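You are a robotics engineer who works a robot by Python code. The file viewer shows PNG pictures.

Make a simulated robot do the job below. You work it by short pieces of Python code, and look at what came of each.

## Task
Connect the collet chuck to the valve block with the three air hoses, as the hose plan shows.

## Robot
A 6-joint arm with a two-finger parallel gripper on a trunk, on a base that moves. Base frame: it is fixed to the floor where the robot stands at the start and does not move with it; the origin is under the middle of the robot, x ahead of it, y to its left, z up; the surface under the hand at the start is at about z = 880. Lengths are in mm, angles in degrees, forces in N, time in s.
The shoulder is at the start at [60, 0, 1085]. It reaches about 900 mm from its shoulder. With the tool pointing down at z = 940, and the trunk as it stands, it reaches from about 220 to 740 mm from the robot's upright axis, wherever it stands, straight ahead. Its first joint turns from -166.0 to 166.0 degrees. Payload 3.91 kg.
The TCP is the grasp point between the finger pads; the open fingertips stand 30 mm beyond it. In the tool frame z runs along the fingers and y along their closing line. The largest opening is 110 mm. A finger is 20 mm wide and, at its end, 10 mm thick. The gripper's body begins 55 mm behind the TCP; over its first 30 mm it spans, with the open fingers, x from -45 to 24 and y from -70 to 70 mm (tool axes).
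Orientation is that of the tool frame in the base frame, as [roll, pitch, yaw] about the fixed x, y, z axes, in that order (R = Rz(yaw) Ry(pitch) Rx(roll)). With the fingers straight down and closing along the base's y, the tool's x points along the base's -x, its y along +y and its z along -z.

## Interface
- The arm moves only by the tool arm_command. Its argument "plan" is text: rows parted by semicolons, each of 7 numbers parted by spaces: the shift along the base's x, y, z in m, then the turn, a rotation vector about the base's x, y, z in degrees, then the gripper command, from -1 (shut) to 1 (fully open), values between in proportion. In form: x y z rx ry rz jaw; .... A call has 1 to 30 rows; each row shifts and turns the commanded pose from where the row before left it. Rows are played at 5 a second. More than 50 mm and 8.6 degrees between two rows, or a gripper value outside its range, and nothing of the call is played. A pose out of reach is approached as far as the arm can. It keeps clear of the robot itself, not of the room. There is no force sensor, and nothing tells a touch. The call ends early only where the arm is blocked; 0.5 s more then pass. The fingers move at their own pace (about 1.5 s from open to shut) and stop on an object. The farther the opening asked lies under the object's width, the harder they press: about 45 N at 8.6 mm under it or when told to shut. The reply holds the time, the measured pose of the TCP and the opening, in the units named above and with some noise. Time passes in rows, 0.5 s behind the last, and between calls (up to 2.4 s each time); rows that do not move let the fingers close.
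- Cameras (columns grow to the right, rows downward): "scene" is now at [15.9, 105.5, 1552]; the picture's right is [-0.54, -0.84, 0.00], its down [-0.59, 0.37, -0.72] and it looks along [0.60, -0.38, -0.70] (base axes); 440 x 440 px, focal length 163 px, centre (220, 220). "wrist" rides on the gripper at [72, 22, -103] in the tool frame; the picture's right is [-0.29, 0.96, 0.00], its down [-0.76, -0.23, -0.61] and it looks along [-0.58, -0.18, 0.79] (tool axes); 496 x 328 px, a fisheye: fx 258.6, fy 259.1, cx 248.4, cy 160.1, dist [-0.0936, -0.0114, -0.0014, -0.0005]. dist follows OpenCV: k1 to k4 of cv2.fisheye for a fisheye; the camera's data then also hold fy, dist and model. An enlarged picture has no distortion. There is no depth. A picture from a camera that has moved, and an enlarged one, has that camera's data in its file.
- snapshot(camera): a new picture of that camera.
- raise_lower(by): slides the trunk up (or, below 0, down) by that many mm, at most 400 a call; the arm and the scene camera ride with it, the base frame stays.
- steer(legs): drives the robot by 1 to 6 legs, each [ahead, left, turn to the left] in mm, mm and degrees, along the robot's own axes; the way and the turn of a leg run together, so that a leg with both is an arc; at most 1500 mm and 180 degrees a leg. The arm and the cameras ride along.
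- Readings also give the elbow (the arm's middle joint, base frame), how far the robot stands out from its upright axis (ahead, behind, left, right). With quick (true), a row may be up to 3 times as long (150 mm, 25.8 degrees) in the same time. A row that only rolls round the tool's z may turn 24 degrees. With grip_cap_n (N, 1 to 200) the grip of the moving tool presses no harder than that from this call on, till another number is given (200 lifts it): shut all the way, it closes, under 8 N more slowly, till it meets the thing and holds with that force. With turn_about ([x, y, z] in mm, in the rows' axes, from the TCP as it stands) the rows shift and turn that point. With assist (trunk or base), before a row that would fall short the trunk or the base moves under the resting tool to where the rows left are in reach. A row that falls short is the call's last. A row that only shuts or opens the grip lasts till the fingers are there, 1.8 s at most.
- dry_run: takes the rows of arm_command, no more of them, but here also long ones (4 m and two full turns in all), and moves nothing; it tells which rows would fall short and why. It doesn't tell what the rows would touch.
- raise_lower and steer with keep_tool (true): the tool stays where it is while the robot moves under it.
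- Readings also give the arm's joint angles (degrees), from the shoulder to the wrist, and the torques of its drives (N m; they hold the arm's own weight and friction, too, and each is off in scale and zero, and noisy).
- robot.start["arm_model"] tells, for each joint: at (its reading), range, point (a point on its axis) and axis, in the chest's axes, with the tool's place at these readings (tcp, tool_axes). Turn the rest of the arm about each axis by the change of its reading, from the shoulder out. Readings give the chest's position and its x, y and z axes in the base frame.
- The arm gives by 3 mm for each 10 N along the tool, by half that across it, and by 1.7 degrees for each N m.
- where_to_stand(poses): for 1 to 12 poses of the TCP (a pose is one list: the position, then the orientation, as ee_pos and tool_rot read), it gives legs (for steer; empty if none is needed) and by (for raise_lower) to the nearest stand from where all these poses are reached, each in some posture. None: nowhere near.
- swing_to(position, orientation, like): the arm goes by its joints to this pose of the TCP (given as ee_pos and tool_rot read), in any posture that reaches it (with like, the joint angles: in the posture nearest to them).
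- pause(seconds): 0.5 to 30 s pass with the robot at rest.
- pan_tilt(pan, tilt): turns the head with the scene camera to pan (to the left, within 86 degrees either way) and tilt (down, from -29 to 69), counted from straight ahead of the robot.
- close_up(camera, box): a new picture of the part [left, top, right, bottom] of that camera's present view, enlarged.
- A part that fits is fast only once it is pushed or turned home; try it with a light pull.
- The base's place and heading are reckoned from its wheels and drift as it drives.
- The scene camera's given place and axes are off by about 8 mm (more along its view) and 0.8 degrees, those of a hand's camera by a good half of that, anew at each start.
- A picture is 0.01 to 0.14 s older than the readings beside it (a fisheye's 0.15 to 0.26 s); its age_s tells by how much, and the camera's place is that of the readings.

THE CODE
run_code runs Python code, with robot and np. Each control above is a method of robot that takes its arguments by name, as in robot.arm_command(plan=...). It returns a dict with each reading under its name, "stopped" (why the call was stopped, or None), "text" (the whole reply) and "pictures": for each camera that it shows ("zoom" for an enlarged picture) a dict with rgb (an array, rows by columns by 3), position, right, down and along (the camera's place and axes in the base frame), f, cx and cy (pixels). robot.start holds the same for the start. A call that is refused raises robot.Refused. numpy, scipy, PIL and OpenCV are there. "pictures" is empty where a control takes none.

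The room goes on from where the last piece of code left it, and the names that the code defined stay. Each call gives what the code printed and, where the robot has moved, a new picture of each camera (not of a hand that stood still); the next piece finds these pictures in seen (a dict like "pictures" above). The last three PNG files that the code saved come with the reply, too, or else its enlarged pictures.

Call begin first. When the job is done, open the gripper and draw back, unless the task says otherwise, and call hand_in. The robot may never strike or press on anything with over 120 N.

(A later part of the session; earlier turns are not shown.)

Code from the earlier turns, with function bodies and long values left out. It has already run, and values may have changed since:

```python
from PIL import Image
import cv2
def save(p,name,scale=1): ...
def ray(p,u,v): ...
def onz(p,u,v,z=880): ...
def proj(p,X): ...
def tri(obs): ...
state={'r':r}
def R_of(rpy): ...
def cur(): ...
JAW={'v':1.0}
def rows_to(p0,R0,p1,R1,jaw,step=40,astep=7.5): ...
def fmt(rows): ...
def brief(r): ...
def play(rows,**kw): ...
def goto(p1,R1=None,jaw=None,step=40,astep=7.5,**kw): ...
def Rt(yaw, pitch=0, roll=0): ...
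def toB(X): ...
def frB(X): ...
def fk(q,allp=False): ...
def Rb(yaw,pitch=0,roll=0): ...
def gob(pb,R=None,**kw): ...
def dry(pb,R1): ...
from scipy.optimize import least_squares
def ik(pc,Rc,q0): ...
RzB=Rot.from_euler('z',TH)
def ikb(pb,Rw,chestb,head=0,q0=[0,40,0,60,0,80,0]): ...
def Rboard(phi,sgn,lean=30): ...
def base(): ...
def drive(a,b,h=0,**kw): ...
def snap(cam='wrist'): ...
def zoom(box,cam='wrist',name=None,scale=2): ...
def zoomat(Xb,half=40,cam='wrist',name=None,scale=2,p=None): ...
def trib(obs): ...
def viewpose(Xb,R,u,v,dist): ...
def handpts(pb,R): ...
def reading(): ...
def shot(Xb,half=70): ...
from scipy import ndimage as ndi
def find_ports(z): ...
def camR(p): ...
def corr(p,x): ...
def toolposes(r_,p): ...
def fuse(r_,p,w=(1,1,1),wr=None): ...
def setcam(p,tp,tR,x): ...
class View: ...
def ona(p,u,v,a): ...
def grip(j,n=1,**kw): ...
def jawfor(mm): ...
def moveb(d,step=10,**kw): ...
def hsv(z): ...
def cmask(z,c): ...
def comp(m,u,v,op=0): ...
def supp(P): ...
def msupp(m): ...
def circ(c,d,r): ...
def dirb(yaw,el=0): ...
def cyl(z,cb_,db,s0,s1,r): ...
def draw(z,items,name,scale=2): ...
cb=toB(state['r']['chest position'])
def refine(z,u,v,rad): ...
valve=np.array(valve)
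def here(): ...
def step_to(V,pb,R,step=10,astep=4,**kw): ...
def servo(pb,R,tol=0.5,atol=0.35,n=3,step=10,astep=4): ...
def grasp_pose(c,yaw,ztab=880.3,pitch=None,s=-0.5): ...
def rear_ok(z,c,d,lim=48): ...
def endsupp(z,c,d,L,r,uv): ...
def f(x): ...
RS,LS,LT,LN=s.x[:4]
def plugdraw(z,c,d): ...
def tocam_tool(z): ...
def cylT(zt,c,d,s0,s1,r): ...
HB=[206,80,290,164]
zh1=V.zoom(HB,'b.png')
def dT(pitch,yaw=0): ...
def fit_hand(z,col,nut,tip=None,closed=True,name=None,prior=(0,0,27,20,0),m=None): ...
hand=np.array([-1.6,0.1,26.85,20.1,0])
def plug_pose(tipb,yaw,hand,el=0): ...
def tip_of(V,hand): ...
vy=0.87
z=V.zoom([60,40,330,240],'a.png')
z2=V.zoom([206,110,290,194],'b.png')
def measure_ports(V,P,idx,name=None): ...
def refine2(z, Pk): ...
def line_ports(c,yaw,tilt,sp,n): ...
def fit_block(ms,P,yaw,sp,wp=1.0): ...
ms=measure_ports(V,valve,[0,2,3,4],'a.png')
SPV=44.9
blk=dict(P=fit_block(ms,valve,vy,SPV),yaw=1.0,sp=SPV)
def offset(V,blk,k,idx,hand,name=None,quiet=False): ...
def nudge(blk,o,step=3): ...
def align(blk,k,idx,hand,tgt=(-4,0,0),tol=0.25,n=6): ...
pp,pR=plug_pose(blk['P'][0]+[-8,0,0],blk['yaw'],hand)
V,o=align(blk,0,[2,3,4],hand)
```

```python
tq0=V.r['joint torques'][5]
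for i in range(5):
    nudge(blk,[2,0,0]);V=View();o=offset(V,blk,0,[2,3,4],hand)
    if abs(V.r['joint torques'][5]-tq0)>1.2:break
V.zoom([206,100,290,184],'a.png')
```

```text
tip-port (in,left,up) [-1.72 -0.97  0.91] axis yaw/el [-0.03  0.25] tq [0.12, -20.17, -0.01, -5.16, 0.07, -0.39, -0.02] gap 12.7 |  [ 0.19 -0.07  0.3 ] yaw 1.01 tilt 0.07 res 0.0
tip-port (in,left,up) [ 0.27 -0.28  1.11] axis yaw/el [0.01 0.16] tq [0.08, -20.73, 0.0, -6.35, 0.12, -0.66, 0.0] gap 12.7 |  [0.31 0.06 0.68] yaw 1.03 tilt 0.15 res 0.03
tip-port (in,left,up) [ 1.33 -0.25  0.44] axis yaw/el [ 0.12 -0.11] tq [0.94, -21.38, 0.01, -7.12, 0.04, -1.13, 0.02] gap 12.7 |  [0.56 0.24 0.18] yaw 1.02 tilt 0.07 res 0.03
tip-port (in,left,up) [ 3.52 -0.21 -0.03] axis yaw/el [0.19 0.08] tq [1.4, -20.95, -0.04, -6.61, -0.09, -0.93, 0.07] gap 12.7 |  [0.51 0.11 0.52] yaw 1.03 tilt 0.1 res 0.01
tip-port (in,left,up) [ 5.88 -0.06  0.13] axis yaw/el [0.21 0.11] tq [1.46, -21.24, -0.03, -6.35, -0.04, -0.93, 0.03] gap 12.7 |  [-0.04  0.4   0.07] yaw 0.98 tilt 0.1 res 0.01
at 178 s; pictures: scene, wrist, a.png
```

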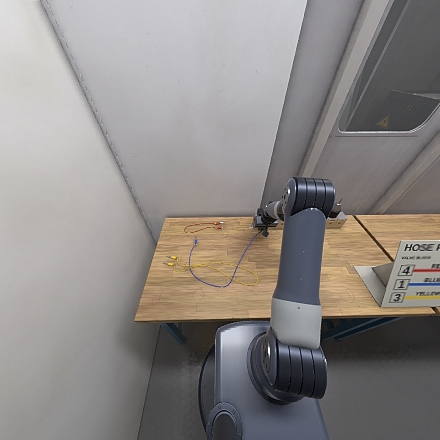

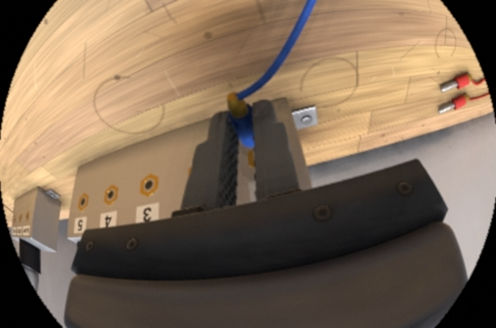

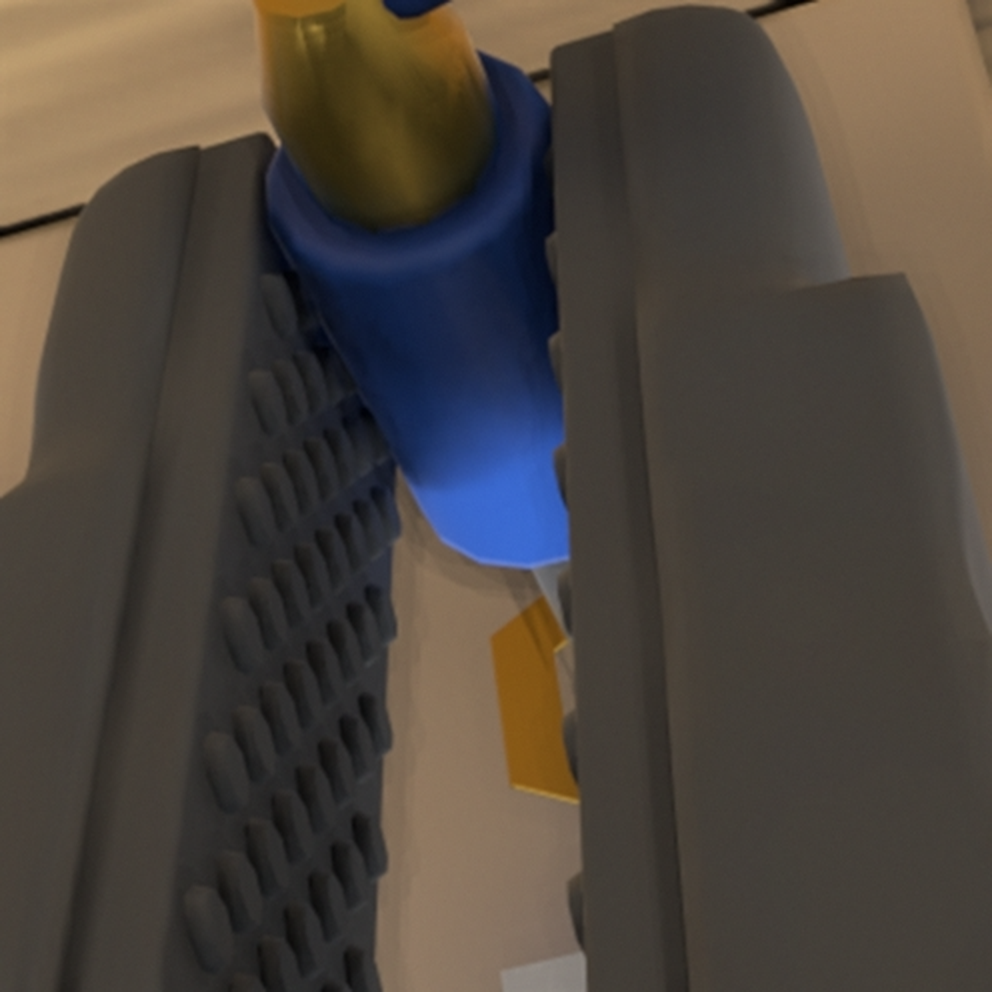

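```python
def slip(V,ref,col):
    z=V.zoom(HB);a=msupp(comp(cmask(z,col),225,300,5));b=msupp(comp(cmask(ref,col),225,300,5))
    return np.round([(a-b)[9]/z['f']*150,(a-b)[18]/z['f']*150],2)
def push(blk,k,idx,hand,ref,col,n,st=2,fmax=15):
    for i in range(n):
        r=nudge(blk,[st,0,0]);V=View();o=offset(V,blk,k,idx,hand);F=-(V.r['joint torques'][5]-tq0)/0.218
        sl=slip(V,ref,col);print('      F~%.1f'%F,'slip',sl,r['stopped'])
        if abs(F)>fmax or r['stopped'] or np.abs(sl).max()>1.0:break
    return V,o
V,o=push(blk,0,[2,3,4],hand,zh1,'blue',11)
V.zoom([206,90,290,174],'a.png')
```

```text
tip-port (in,left,up) [7.64 0.11 0.1 ] axis yaw/el [0.23 0.11] tq [1.65, -21.26, 0.22, -6.69, -0.12, -1.01, 0.08] gap 12.7 |  [0.32 0.13 0.38] yaw 1.02 tilt 0.11 res 0.03
      F~2.8 slip [0.21 0.1 ] None
tip-port (in,left,up) [ 8.99 -0.03 -0.16] axis yaw/el [0.24 0.08] tq [1.48, -21.42, 0.02, -6.92, -0.08, -1.14, 0.11] gap 12.7 |  [ 0.38 -0.16  0.64] yaw 1.02 tilt 0.09 res 0.01
      F~3.4 slip [0.21 0.  ] None
tip-port (in,left,up) [10.4   0.04 -0.17] axis yaw/el [ 0.04 -0.06] tq [0.2, -21.52, 0.1, -7.81, 0.1, -1.5, 0.02] gap 12.7 |  [0.13 0.33 0.26] yaw 0.98 tilt 0.06 res 0.04
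      F~5.1 slip [0.21 0.  ] None
tip-port (in,left,up) [13.35  0.03 -0.13] axis yaw/el [0.21 0.02] tq [0.95, -21.37, 0.18, -7.18, 0.0, -1.28, 0.08] gap 12.7 |  [ 0.27 -0.04  0.42] yaw 1.04 tilt 0.11 res 0.03
      F~4.1 slip [0.21 0.1 ] None
tip-port (in,left,up) [14.94  0.21  0.06] axis yaw/el [0.08 0.02] tq [0.27, -21.62, 0.21, -7.11, 0.07, -1.16, 0.01] gap 12.7 |  [0.43 0.13 0.28] yaw 1.03 tilt 0.1 res 0.04
      F~3.5 slip [0.21 0.1 ] None
tip-port (in,left,up) [15.91  0.11 -0.13] axis yaw/el [ 0.05 -0.08] tq [-0.09, -21.49, 0.11, -7.45, 0.15, -1.42, 0.02] gap 12.7 |  [ 0.39  0.21 -0.13] yaw 1.04 tilt 0.08 res 0.01
      F~4.7 slip [0.21 0.1 ] None
tip-port (in,left,up) [17.08  0.01 -0.25] axis yaw/el [-0.11 -0.26] tq [-0.76, -22.08, 0.06, -8.9, 0.25, -2.05, 0.01] gap 12.7 |  [0.39 0.17 0.74] yaw 0.97 tilt 0.05 res 0.04
      F~7.6 slip [0.31 0.1 ] None
tip-port (in,left,up) [17.33  0.27  0.07] axis yaw/el [-0.02 -0.36] tq [-0.68, -22.35, 0.1, -9.49, 0.32, -2.55, -0.02] gap 12.7 |  [0.95 0.75 0.42] yaw 1.0 tilt 0.06 res 0.01
      F~9.9 slip [0.31 0.1 ] None
tip-port (in,left,up) [18.19  0.27 -0.02] axis yaw/el [ 0.01 -0.56] tq [-0.83, -23.15, 0.06, -11.13, 0.38, -3.19, 0.01] gap 12.7 |  [0.54 0.77 0.44] yaw 1.03 tilt 0.09 res 0.05
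      F~12.8 slip [0.31 0.1 ] None
tip-port (in,left,up) [21.96  0.22 -0.02] axis yaw/el [-0.01 -0.4 ] tq [-0.59, -22.84, 0.11, -9.96, 0.31, -2.57, 0.03] gap 12.7 |  [0.9  0.17 0.75] yaw 1.04 tilt 0.09 res 0.02
      F~10.0 slip [0.42 0.1 ] None
tip-port (in,left,up) [23.25  0.35  0.1 ] axis yaw/el [ 0.   -0.39] tq [-0.74, -22.82, 0.24, -9.66, 0.34, -2.52, -0.04] gap 12.7 |  [0.83 0.64 0.84] yaw 1.02 tilt 0.09 res 0.03
      F~9.8 slip [0.42 0.1 ] None
at 189 s; pictures: scene, wrist, a.png
```

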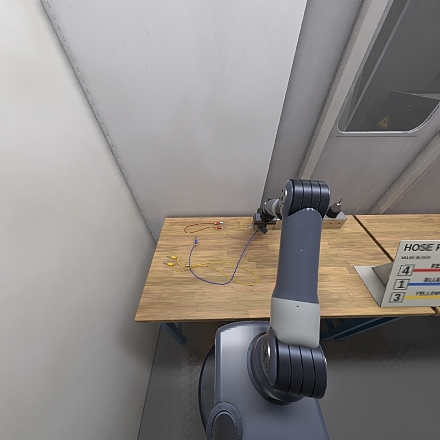

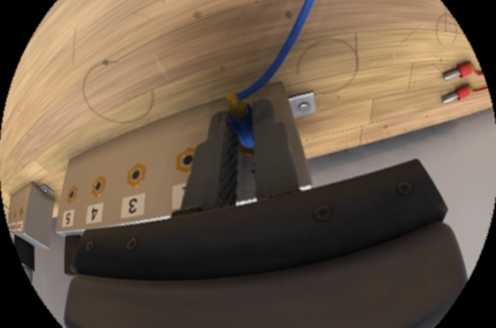

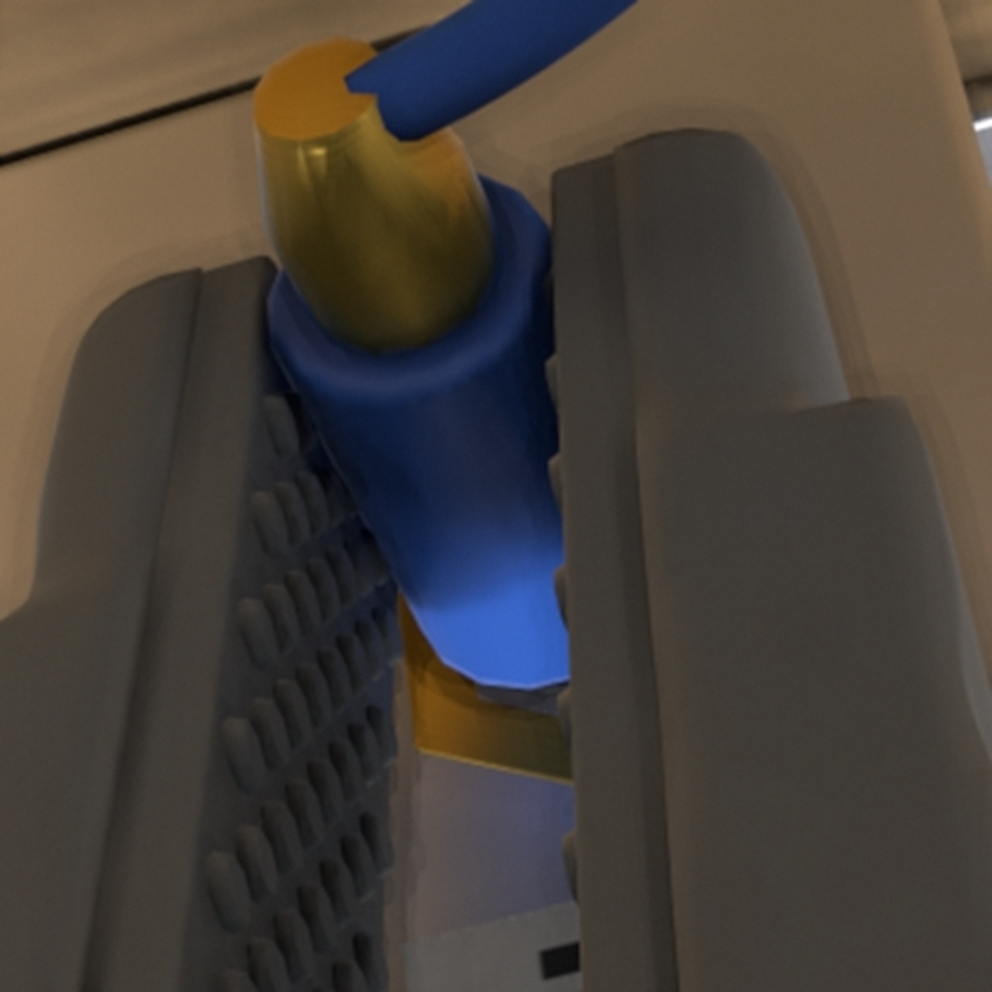

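```python
V,o=push(blk,0,[2,3,4],hand,zh1,'blue',8,fmax=24)
V.zoom([206,90,290,174],'a.png')
zoom([235,195,295,255],'scene','b.png')
```

```text
tip-port (in,left,up) [25.51  0.31  0.04] axis yaw/el [-0.01 -0.39] tq [-0.63, -22.85, 0.0, -9.74, 0.33, -2.55, 0.01] gap 12.7 |  [0.64 0.83 0.63] yaw 0.97 tilt 0.07 res 0.03
      F~9.9 slip [0.31 0.1 ] None
tip-port (in,left,up) [27.19  0.29  0.06] axis yaw/el [ 0.03 -0.37] tq [-0.52, -22.75, -0.03, -9.7, 0.29, -2.52, 0.03] gap 12.7 |  [0.75 0.52 0.53] yaw 1.02 tilt 0.11 res 0.03
      F~9.8 slip [0.31 0.1 ] None
tip-port (in,left,up) [28.27  0.17 -0.15] axis yaw/el [-0.   -0.45] tq [-0.85, -22.89, 0.07, -10.05, 0.31, -2.72, 0.01] gap 12.7 |  [0.36 0.46 0.28] yaw 0.97 tilt 0.07 res 0.02
      F~10.7 slip [0.21 0.1 ] None
tip-port (in,left,up) [28.01  0.49  0.11] axis yaw/el [ 0.08 -0.67] tq [-1.17, -23.4, 0.14, -12.59, 0.47, -3.93, 0.04] gap 12.7 |  [0.85 0.59 1.06] yaw 1.01 tilt 0.13 res 0.04
      F~16.2 slip [0.21 0.1 ] None
tip-port (in,left,up) [28.2   0.25 -0.16] axis yaw/el [-0.02 -0.86] tq [-2.8, -24.01, -0.13, -14.45, 0.73, -4.73, 0.04] gap 12.7 |  [0.48 0.3  0.55] yaw 0.97 tilt 0.07 res 0.02
      F~19.9 slip [0.21 0.1 ] None
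tip-port (in,left,up) [28.18  0.39 -0.18] axis yaw/el [-0.02 -1.16] tq [-3.16, -24.78, 0.04, -16.07, 0.93, -5.67, 0.02] gap 12.7 |  [0.67 0.57 0.75] yaw 0.99 tilt 0.12 res 0.03
      F~24.2 slip [0.21 0.1 ] None
at 195 s; pictures: scene, wrist, a.png, b.png
```

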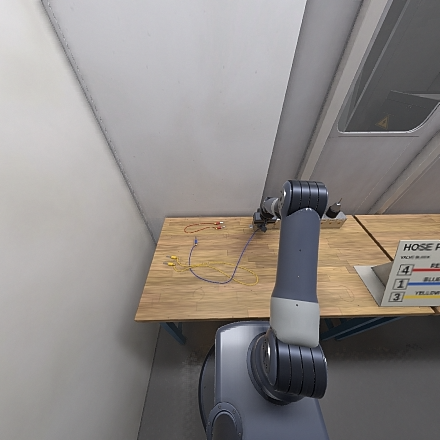

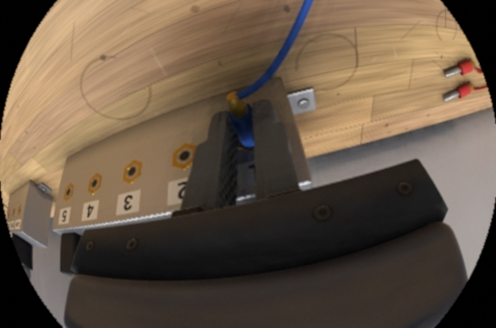

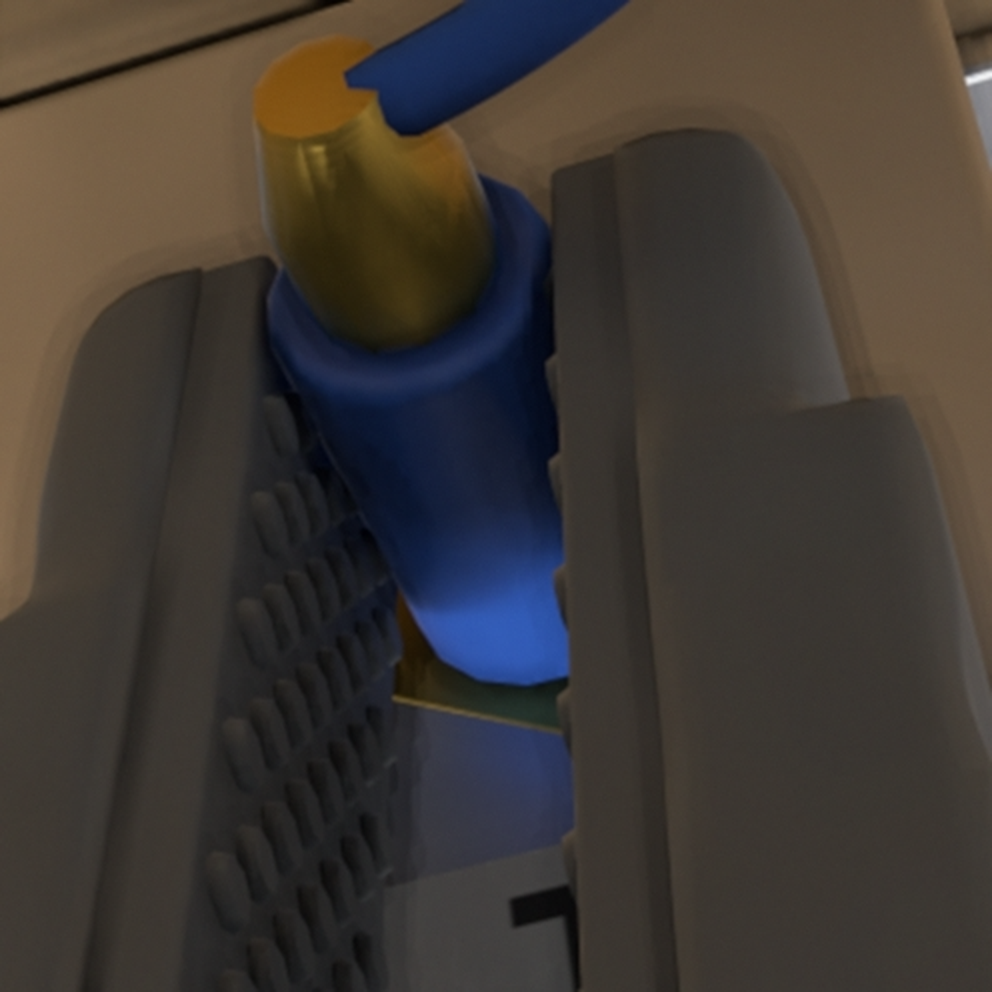

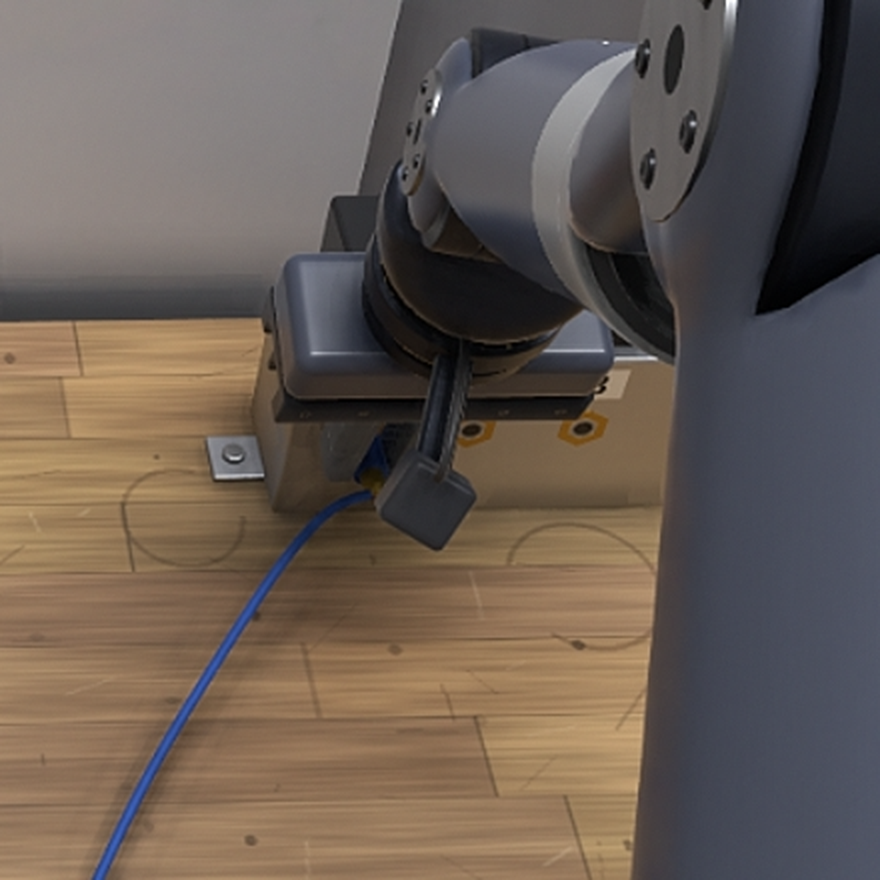

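```python
def force(V): return -(V.r['joint torques'][5]-tq0)/0.218
def pulltest(blk,k,idx,hand,ref,col,fp=-7):
    for i in range(12):
        nudge(blk,[-2,0,0]);V=View();o=offset(V,blk,k,idx,hand);F=force(V);print('      F~%.1f'%F,'slip',slip(V,ref,col))
        if F<fp or o[0]<26.5:break
    return V,o,F
V,o,F=pulltest(blk,0,[2,3,4],hand,zh1,'blue')
```

```text
tip-port (in,left,up) [28.26  0.32 -0.23] axis yaw/el [ 0.01 -1.06] tq [-1.55, -24.45, 0.24, -14.34, 0.68, -5.02, -0.03] gap 12.7 |  [0.53 0.34 0.84] yaw 0.97 tilt 0.11 res 0.04
      F~21.2 slip [0.21 0.1 ]
tip-port (in,left,up) [28.3   0.22 -0.29] axis yaw/el [-0.02 -0.74] tq [-2.16, -22.92, 0.19, -11.92, 0.67, -3.99, 0.0] gap 12.7 |  [0.3  0.04 0.62] yaw 0.97 tilt 0.07 res 0.02
      F~16.5 slip [0.21 0.1 ]
tip-port (in,left,up) [28.28  0.33 -0.14] axis yaw/el [ 0.03 -0.66] tq [-0.91, -23.09, 0.37, -10.8, 0.46, -3.22, -0.02] gap 12.7 |  [-0.32  0.03  0.07] yaw 1.0 tilt 0.09 res 0.02
      F~13.0 slip [0.21 0.1 ]
tip-port (in,left,up) [28.29  0.24 -0.23] axis yaw/el [ 0.02 -0.43] tq [-0.64, -22.93, 0.05, -9.18, 0.28, -2.41, 0.02] gap 12.7 |  [-0.26 -0.42  0.73] yaw 0.96 tilt 0.07 res 0.03
      F~9.3 slip [0.21 0.1 ]
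tip-port (in,left,up) [28.56  0.11 -0.36] axis yaw/el [-0.01 -0.3 ] tq [-0.05, -22.34, 0.17, -7.72, 0.2, -1.58, 0.03] gap 12.7 |  [ 0.48  0.32 -0.4 ] yaw 1.03 tilt 0.03 res 0.02
      F~5.5 slip [0.21 0.1 ]
tip-port (in,left,up) [28.33  0.15 -0.17] axis yaw/el [-0.    0.06] tq [-0.14, -21.89, -0.18, -6.04, 0.13, -0.68, 0.0] gap 12.7 |  [0.64 0.29 0.46] yaw 1.0 tilt 0.07 res 0.02
      F~1.3 slip [0.31 0.1 ]
tip-port (in,left,up) [28.15  0.24  0.01] axis yaw/el [-0.08  0.38] tq [-0.08, -21.3, 0.01, -3.87, 0.04, 0.51, -0.02] gap 12.7 |  [0.4  0.15 0.99] yaw 0.94 tilt 0.07 res 0.02
      F~-4.1 slip [0.31 0.1 ]
tip-port (in,left,up) [27.87  0.5   0.27] axis yaw/el [0.04 0.63] tq [1.63, -20.71, -0.01, -2.31, -0.28, 1.45, -0.01] gap 12.7 |  [-0.44  0.52  0.16] yaw 0.98 tilt 0.13 res 0.02
      F~-8.4 slip [0.42 0.1 ]
at 203 s; pictures: scene, wrist, 530_zoom.png, 531_zoom.png, 532_zoom.png
```

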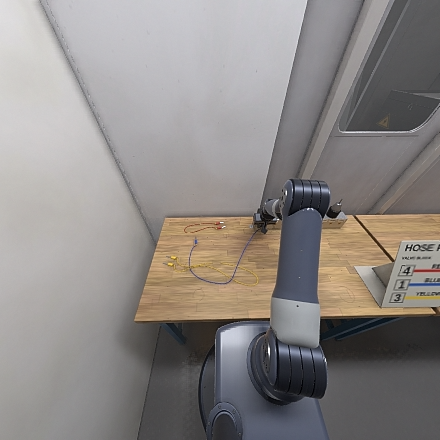

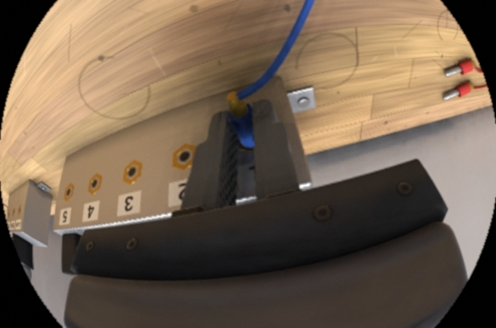

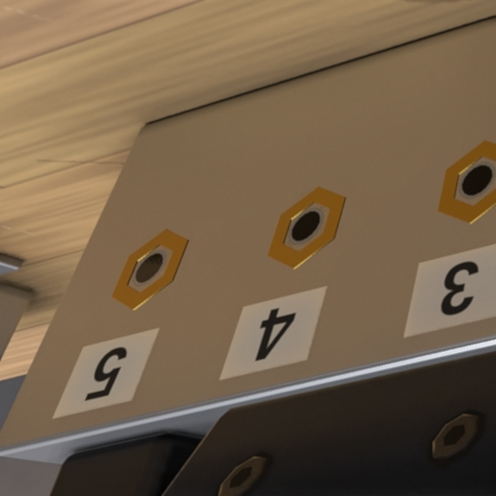

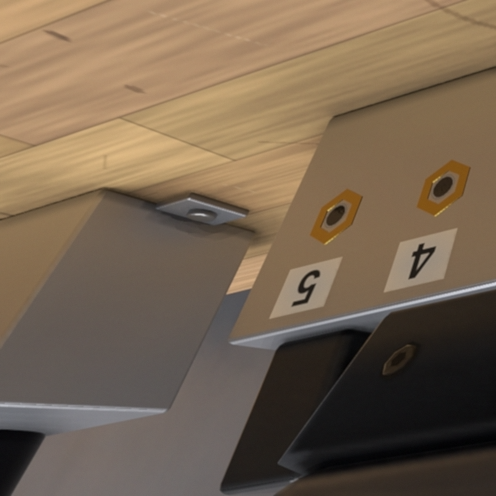

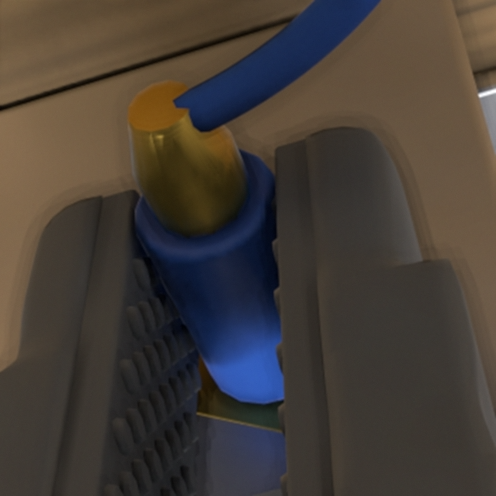

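```python
V,o,F=pulltest(blk,0,[2,3,4],hand,zh1,'blue',fp=-13)
V.zoom([206,90,290,174],'a.png',1)
```

```text
tip-port (in,left,up) [25.94  0.38  0.13] axis yaw/el [-0.06  0.6 ] tq [0.57, -21.89, 0.43, -2.43, -0.16, 1.45, 0.01] gap 12.7 |  [-0.38 -0.04  0.8 ] yaw 0.98 tilt 0.13 res 0.04
      F~-8.4 slip [0.31 0.1 ]
at 204 s; pictures: scene, wrist, a.png
```

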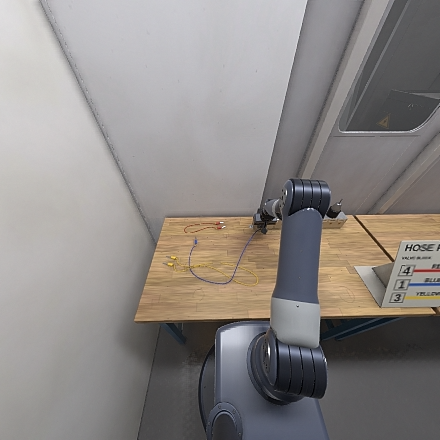

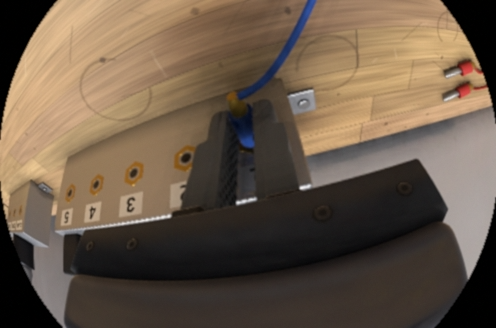

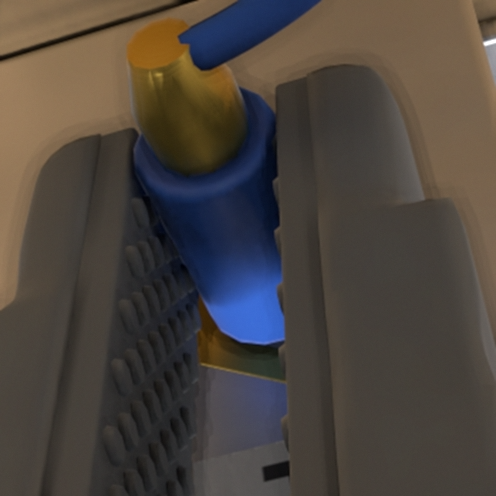

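```python
def relax(blk,k,idx,hand,ref,col):
    for i in range(10):
        V=View();F=force(V)
        if F<3.0:break
        nudge(blk,[-min(4,(F-1.5)/2.3),0,0])
    o=offset(V,blk,k,idx,hand);print('      F~%.1f'%F);return V,o
nudge(blk,[8,0,0],step=2)
V,o=push(blk,0,[2,3,4],hand,zh1,'blue',10,fmax=26)
V,o=relax(blk,0,[2,3,4],hand,zh1,'blue')
grip(jawfor(32))
V=View();V.zoom([206,90,290,174],'a.png')
moveb([-12,0,45],step=10)
R=Rb(-75,15);pb=viewpose(blk['P'][0]+[-12,0,0],R,248,70,215);print(pb,handpts(pb,R).round(0),ikb(pb,R,cb))
```

```text
tip-port (in,left,up) [26.43  0.28 -0.26] axis yaw/el [-0.14 -0.57] tq [-2.14, -23.64, 0.11, -10.33, 0.61, -2.56, -0.08] gap 12.7 |  [0.26 0.25 1.29] yaw 0.98 tilt 0.1 res 0.06
      F~10.0 slip [0.42 0.1 ] None
tip-port (in,left,up) [28.27  0.23 -0.24] axis yaw/el [-0.2  -0.54] tq [-2.37, -22.56, 0.02, -10.34, 0.68, -2.83, -0.06] gap 12.7 |  [ 0.14 -0.07  0.96] yaw 0.96 tilt 0.08 res 0.03
      F~11.2 slip [0.21 0.1 ] None
tip-port (in,left,up) [27.98  0.44 -0.02] axis yaw/el [-0.14 -0.62] tq [-2.75, -23.32, 0.17, -12.26, 0.75, -3.66, -0.02] gap 12.7 |  [0.14 0.89 0.56] yaw 0.92 tilt 0.12 res 0.02
      F~15.0 slip [0.21 0.1 ] None
tip-port (in,left,up) [28.07  0.51  0.  ] axis yaw/el [-0.14 -0.79] tq [-3.27, -23.78, -0.02, -14.05, 0.92, -4.59, -0.01] gap 12.7 |  [0.21 0.4  1.01] yaw 0.96 tilt 0.14 res 0.04
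      F~19.3 slip [0.21 0.1 ] None
tip-port (in,left,up) [28.32  0.22 -0.41] axis yaw/el [-0.14 -1.08] tq [-3.51, -24.5, 0.09, -15.69, 0.99, -5.49, 0.01] gap 12.7 |  [0.37 0.54 0.49] yaw 0.96 tilt 0.09 res 0.01
      F~23.4 slip [0.21 0.1 ] None
tip-port (in,left,up) [28.42  0.15 -0.53] axis yaw/el [-0.19 -1.25] tq [-3.73, -24.98, 0.0, -16.69, 1.09, -6.0, -0.01] gap 12.7 |  [0.27 0.18 0.42] yaw 0.93 tilt 0.05 res 0.01
      F~25.7 slip [0.21 0.1 ] None
tip-port (in,left,up) [28.45  0.22 -0.74] axis yaw/el [-0.05 -1.54] tq [-2.94, -25.9, 0.12, -18.41, 0.98, -7.07, -0.02] gap 12.7 |  [0.39 0.15 0.88] yaw 0.99 tilt 0.11 res 0.02
      F~30.6 slip [0.21 0.21] None
tip-port (in,left,up) [28.39  0.3  -0.32] axis yaw/el [-0.03 -0.  ] tq [0.01, -23.58, 0.06, -5.94, 0.17, -0.37, -0.01] gap 12.7 |  [-0.09 -0.07 -0.28] yaw 1.06 tilt 0.06 res 0.03
      F~-0.1
t 217.5 pos [628.3, -354.4, 955.7] rot [179.8, 20.1, 158.4] gap 32.8 stopped None q [7.9, 55.1, 0.0, 72.7, 5.9, 32.4, -13.3]
t 219.3 pos [615.5, -351.0, 999.8] rot [179.8, 20.1, 158.4] gap 32.8 stopped None q [8.1, 49.1, 0.0, 75.0, 5.5, 36.1, -13.0]
   bench [702.97 -88.74 999.8 ] tq [0.09, -19.53, 0.2, -6.39, 0.06, -0.31, -0.02]
[ 718.82  -72.89 1030.75] [[ 660. -107. 1004.]
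 [ 787.  -73. 1004.]
 [ 655.  -88.  999.]
 [ 782.  -54.  999.]
 [ 659. -119. 1096.]
 [ 794.  -83. 1096.]
 [ 642.  -55. 1078.]
 [ 777.  -19. 1078.]
 [ 736.   56. 1092.]
 [ 678.   40. 1092.]] (array([  0.62,  55.08,   0.  ,  56.06, -15.91,  65.61,  80.57]), np.float64(2.9185102397415503e-13))
at 219 s; pictures: scene, wrist, a.png
```

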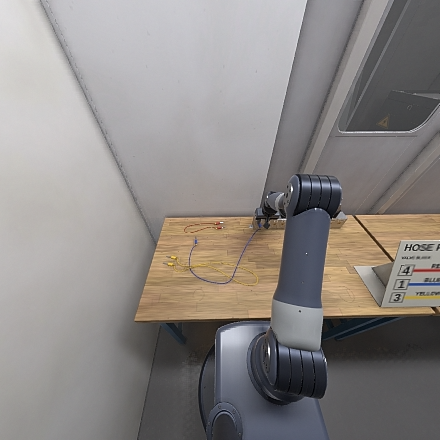

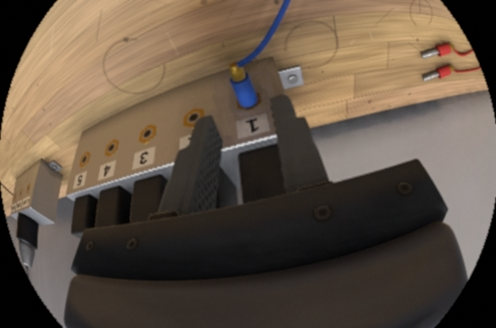

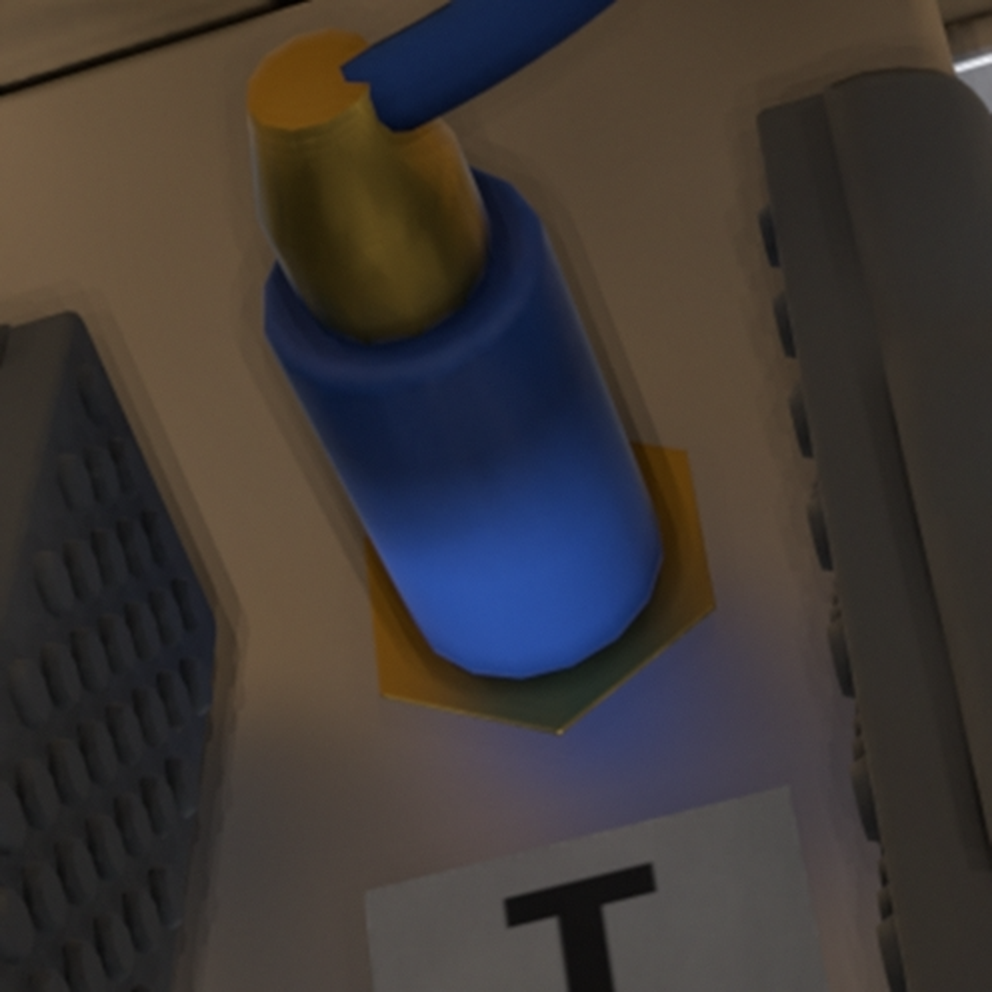

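```python
R=Rb(-80,5);pb=viewpose(blk['P'][0]+[-12,0,0],R,248,90,265);H=handpts(pb,R);print(pb,H[:,2].min(),ikb(pb,R,cb))
moveb([-10,0,70],step=20)
gob(pb,R,jaw=jawfor(60))
V=View();V.at(blk['P'][0]+[-12,0,0],30,'a.png')
zs=zoom([130,195,300,325],'scene','b.png')
```

```text
[ 726.77  -52.41 1069.88] 1039.121646065872 (array([ 1.85, 55.16,  0.  , 47.58, -5.06, 76.29, 79.31]), np.float64(2.164875534732648e-13))
t 220.7 pos [606.5, -346.5, 1070.7] rot [179.7, 20.1, 158.4] gap 32.8 stopped None q [8.3, 41.4, 0.0, 74.9, 4.8, 44.0, -12.1]
   bench [ 692.93  -88.03 1070.7 ] tq [-0.52, -18.87, 0.09, -6.64, -0.03, -0.34, 0.05]
t 223.4 pos [651.6, -325.6, 1068.0] rot [-179.7, 5.2, 77.5] gap 59.4 stopped None q [1.6, 55.4, 0.0, 47.4, -5.3, 76.5, 79.6]
   bench [ 726.6   -51.46 1068.  ]
at 224 s; pictures: scene, wrist, a.png, b.png
```

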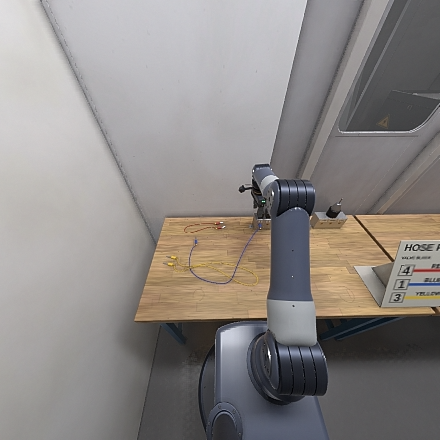

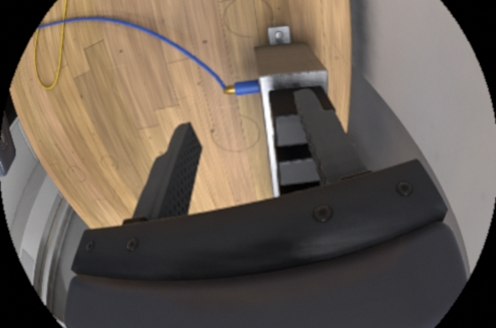

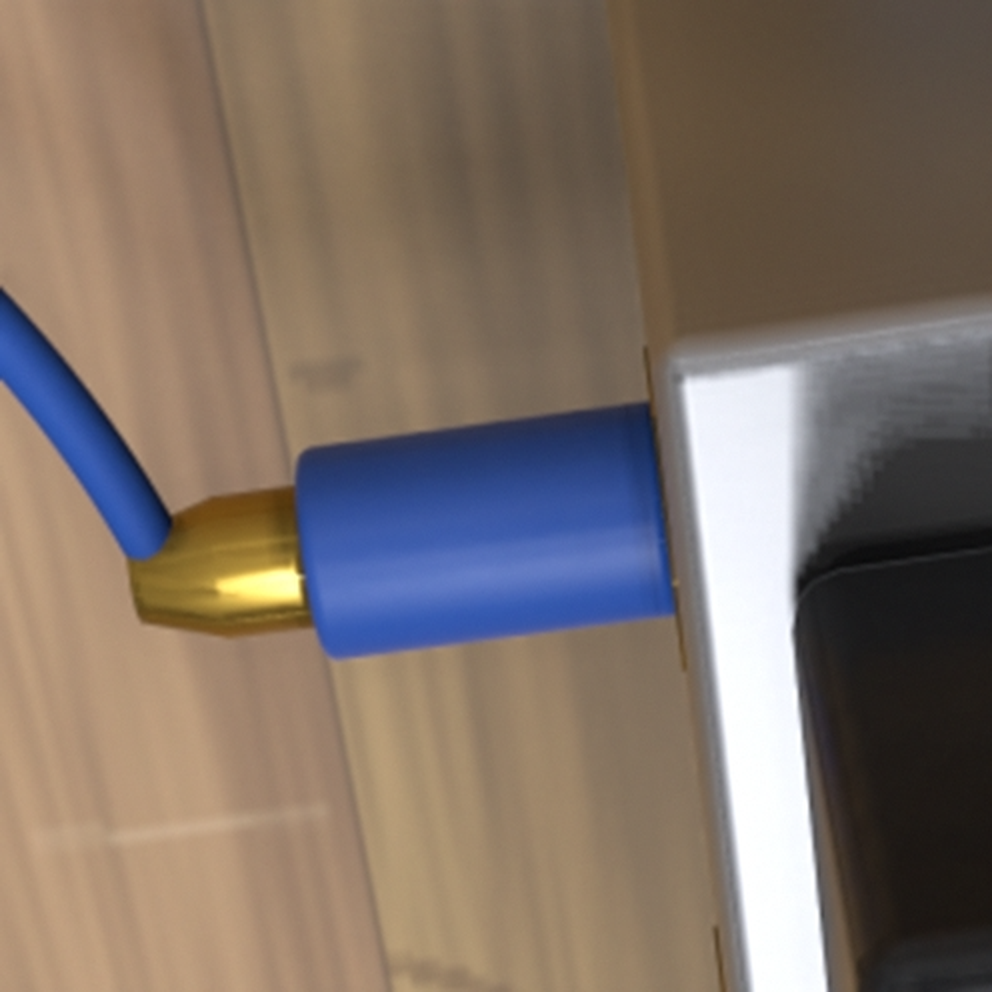

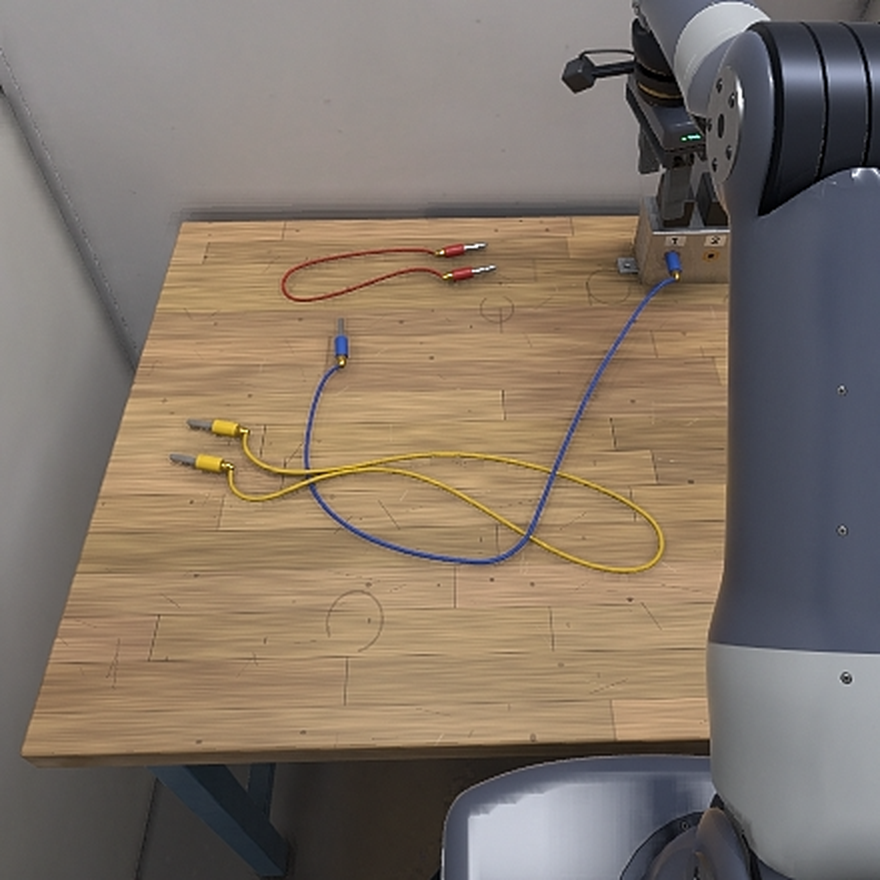

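```python
for n,uv in [('y tip1',(187,423)),('y rear1',(249,431)),('y tip2',(170,457)),('y rear2',(233,467)),('r tip1',(495,267)),('r rear1',(443,277)),('r tip2',(485,244)),('r rear2',(436,252)),('b tip',(341,318)),('b rear',(342,367))]:
    print(n,toB(onz(zs,uv[0]/2,uv[1]/2,887)))
def hover(c,yaw,h=55,back=15,jaw=60,pitch=None):
    gp,gR=grasp_pose(c,yaw,ztab=880.0,pitch=pitch)
    gob(gp-back*dirb(yaw)+[0,0,h],gR,jaw=jawfor(jaw))
    V=View();z=V.at(c,42,'a.png');return V,z
gob([600,150,1090],Rb(0,10))
V,z=hover(np.array([540,385,886.4]),80)
```

```text
y tip1 [548.   412.24 887.  ]
y rear1 [538.93 349.32 887.  ]
y tip2 [510.47 419.8  887.  ]
y rear2 [499.86 357.44 887.  ]
r tip1 [757.23 102.5  887.  ]
r rear1 [741.63 162.72 887.  ]
r tip2 [794.53 113.52 887.  ]
r rear2 [781.34 171.74 887.  ]
b tip [681.14 273.8  887.  ]
b rear [615.45 265.94 887.  ]
t 226.6 pos [612.2, -92.4, 1090.9] rot [179.7, 10.0, 157.6] gap 59.4 stopped None q [-20.3, 34.6, 0.0, 80.6, -3.8, 55.4, 22.1]
   bench [ 600.96  148.91 1090.9 ]
t 229.8 pos [632.4, 127.3, 965.4] rot [179.7, 19.9, -123.2] gap 59.4 stopped None q [-37.3, 51.6, 0.0, 78.1, 22.3, 37.6, -58.4]
   bench [535.55 359.62 965.4 ]
at 230 s; pictures: scene, wrist, a.png
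```

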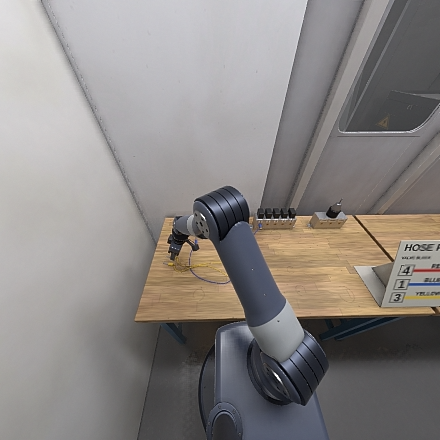

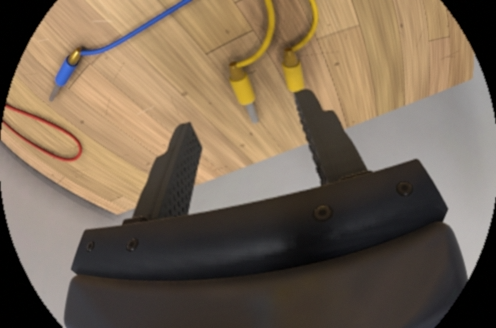

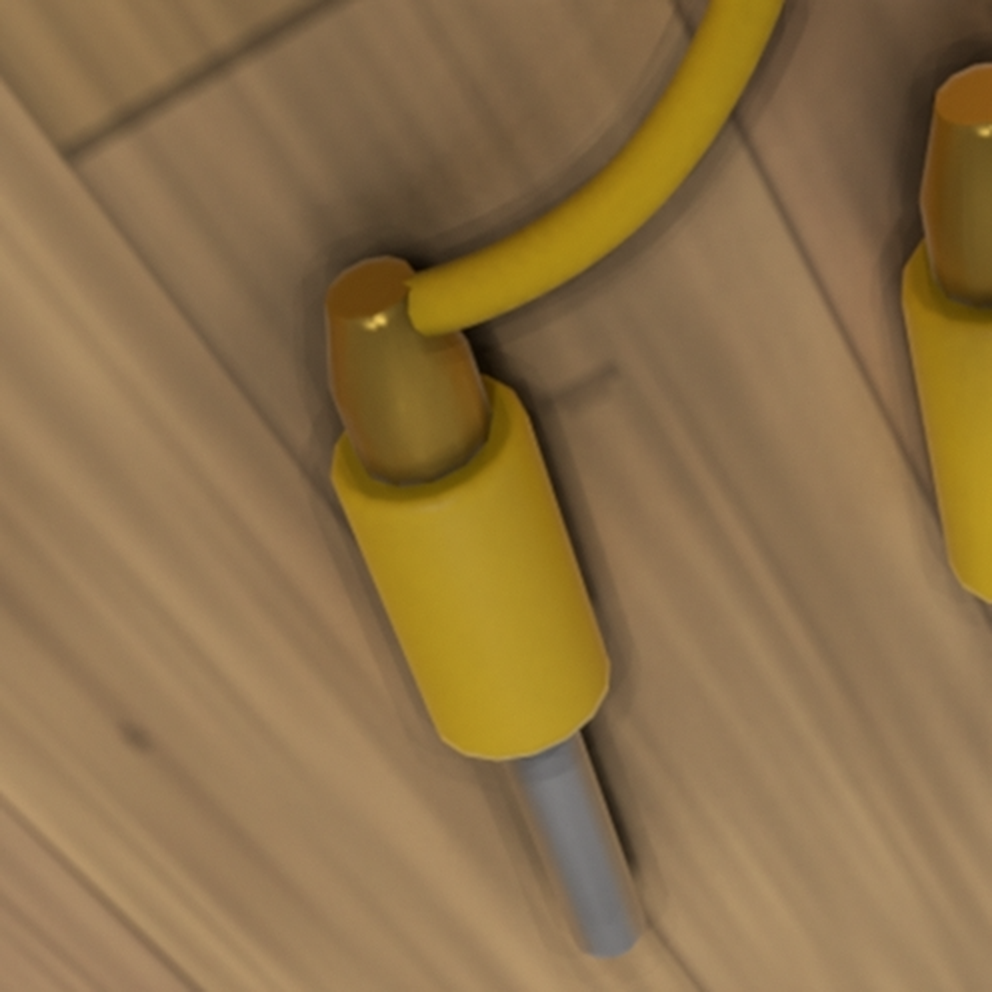

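```python
_cm=cmask
def cmask(z,c):
    if c!='yellow': return _cm(z,c)
    h=hsv(z);H,S,Vv=h[...,0],h[...,1],h[...,2]
    return (H>=22)&(H<32)&(S>150)&(Vv>55)
def sleeve_mask(z,col,hullP,grow=14):
    m=cmask(z,col);g=np.zeros(m.shape,np.uint8);cv2.fillConvexPoly(g,cv2.convexHull(hullP.astype(np.float32)).astype(np.int32),1)
    g=cv2.dilate(g,cv2.getStructuringElement(cv2.MORPH_ELLIPSE,(2*grow+1,2*grow+1)))>0
    u,v=hullP.mean(0);return comp(m&g,u,v,5)
def fit_lying(z,col,nut,tip,name='a.png',z0=886.4):
    A=toB(onz(z,nut[0]/2,nut[1]/2,z0));B=toB(onz(z,tip[0]/2,tip[1]/2,z0));d=(B-A)/np.linalg.norm(B-A);yaw=np.degrees(np.arctan2(d[1],d[0]));c=A+LN*d
    m=sleeve_mask(z,col,cyl(z,c,d,-LS/2,LS/2,RS),8);ms=msupp(m);ok=rear_ok(z,c,d,60)
    def f(x):
        d=dirb(x[3],x[4]);return np.r_[(supp(cyl(z,x[:3],d,-LS/2,LS/2,RS))-ms)*ok*0.4,proj(z,frB(x[:3]-LN*d))[0]-np.array(nut)/2,endsupp(z,x[:3],d,LT,2.6,np.array(tip)/2),(x[2]-z0)/0.7,x[4]/0.7]
    s=least_squares(f,np.r_[c,yaw,0],loss='soft_l1');print('lying',s.x,'rms',np.sqrt(np.mean(s.fun**2)).round(2))
    draw(z,plugdraw(z,s.x[:3],dirb(s.x[3],s.x[4])),name,2 if name=='a.png' else 1);return s.x
def descend(x,jaw=30,name='b.png'):
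    gp,gR=grasp_pose(x[:3],x[3],ztab=min(max(x[2]-6.4,879.5),881))
    grip(jawfor(jaw));V=servo(gp+[0,0,14],gR,tol=1.2,n=2);V=servo(gp,gR,step=4,tol=0.9,n=2)
    z=V.zoom(HB,name);print('plug in tool',V.tR.inv().apply(frB(x[:3])-V.tp),V.r['joint torques']);return V,z
xl=fit_lying(z,'yellow',(371,287),(616,956))
V,zg=descend(xl)
```

```text
lying [543.36 387.51 886.18  78.08   0.52] rms 0.39
t 231.1 pos [632.2, 127.2, 965.5] rot [179.9, 19.8, -122.9] gap 30.6 stopped None q [-37.4, 51.5, 0.0, 78.2, 22.1, 37.5, -58.5]
servo [541.51 377.1  925.62] err [ 0.37  0.12 -0.27] 0.24 gap 30.6 q [-38.7, 57.6, 0.0, 74.6, 22.5, 34.4, -56.6]
servo [540.47 376.99 912.5 ] err [-0.67  0.01  0.61] 0.44 gap 30.6 q [-38.7, 58.9, 0.0, 75.1, 24.1, 32.1, -58.4]
plug in tool [-1.07 -0.51 28.47] [0.31, -20.68, -0.21, -4.88, 0.12, -0.14, -0.01]
at 238 s; pictures: scene, wrist, a.png, b.png
```

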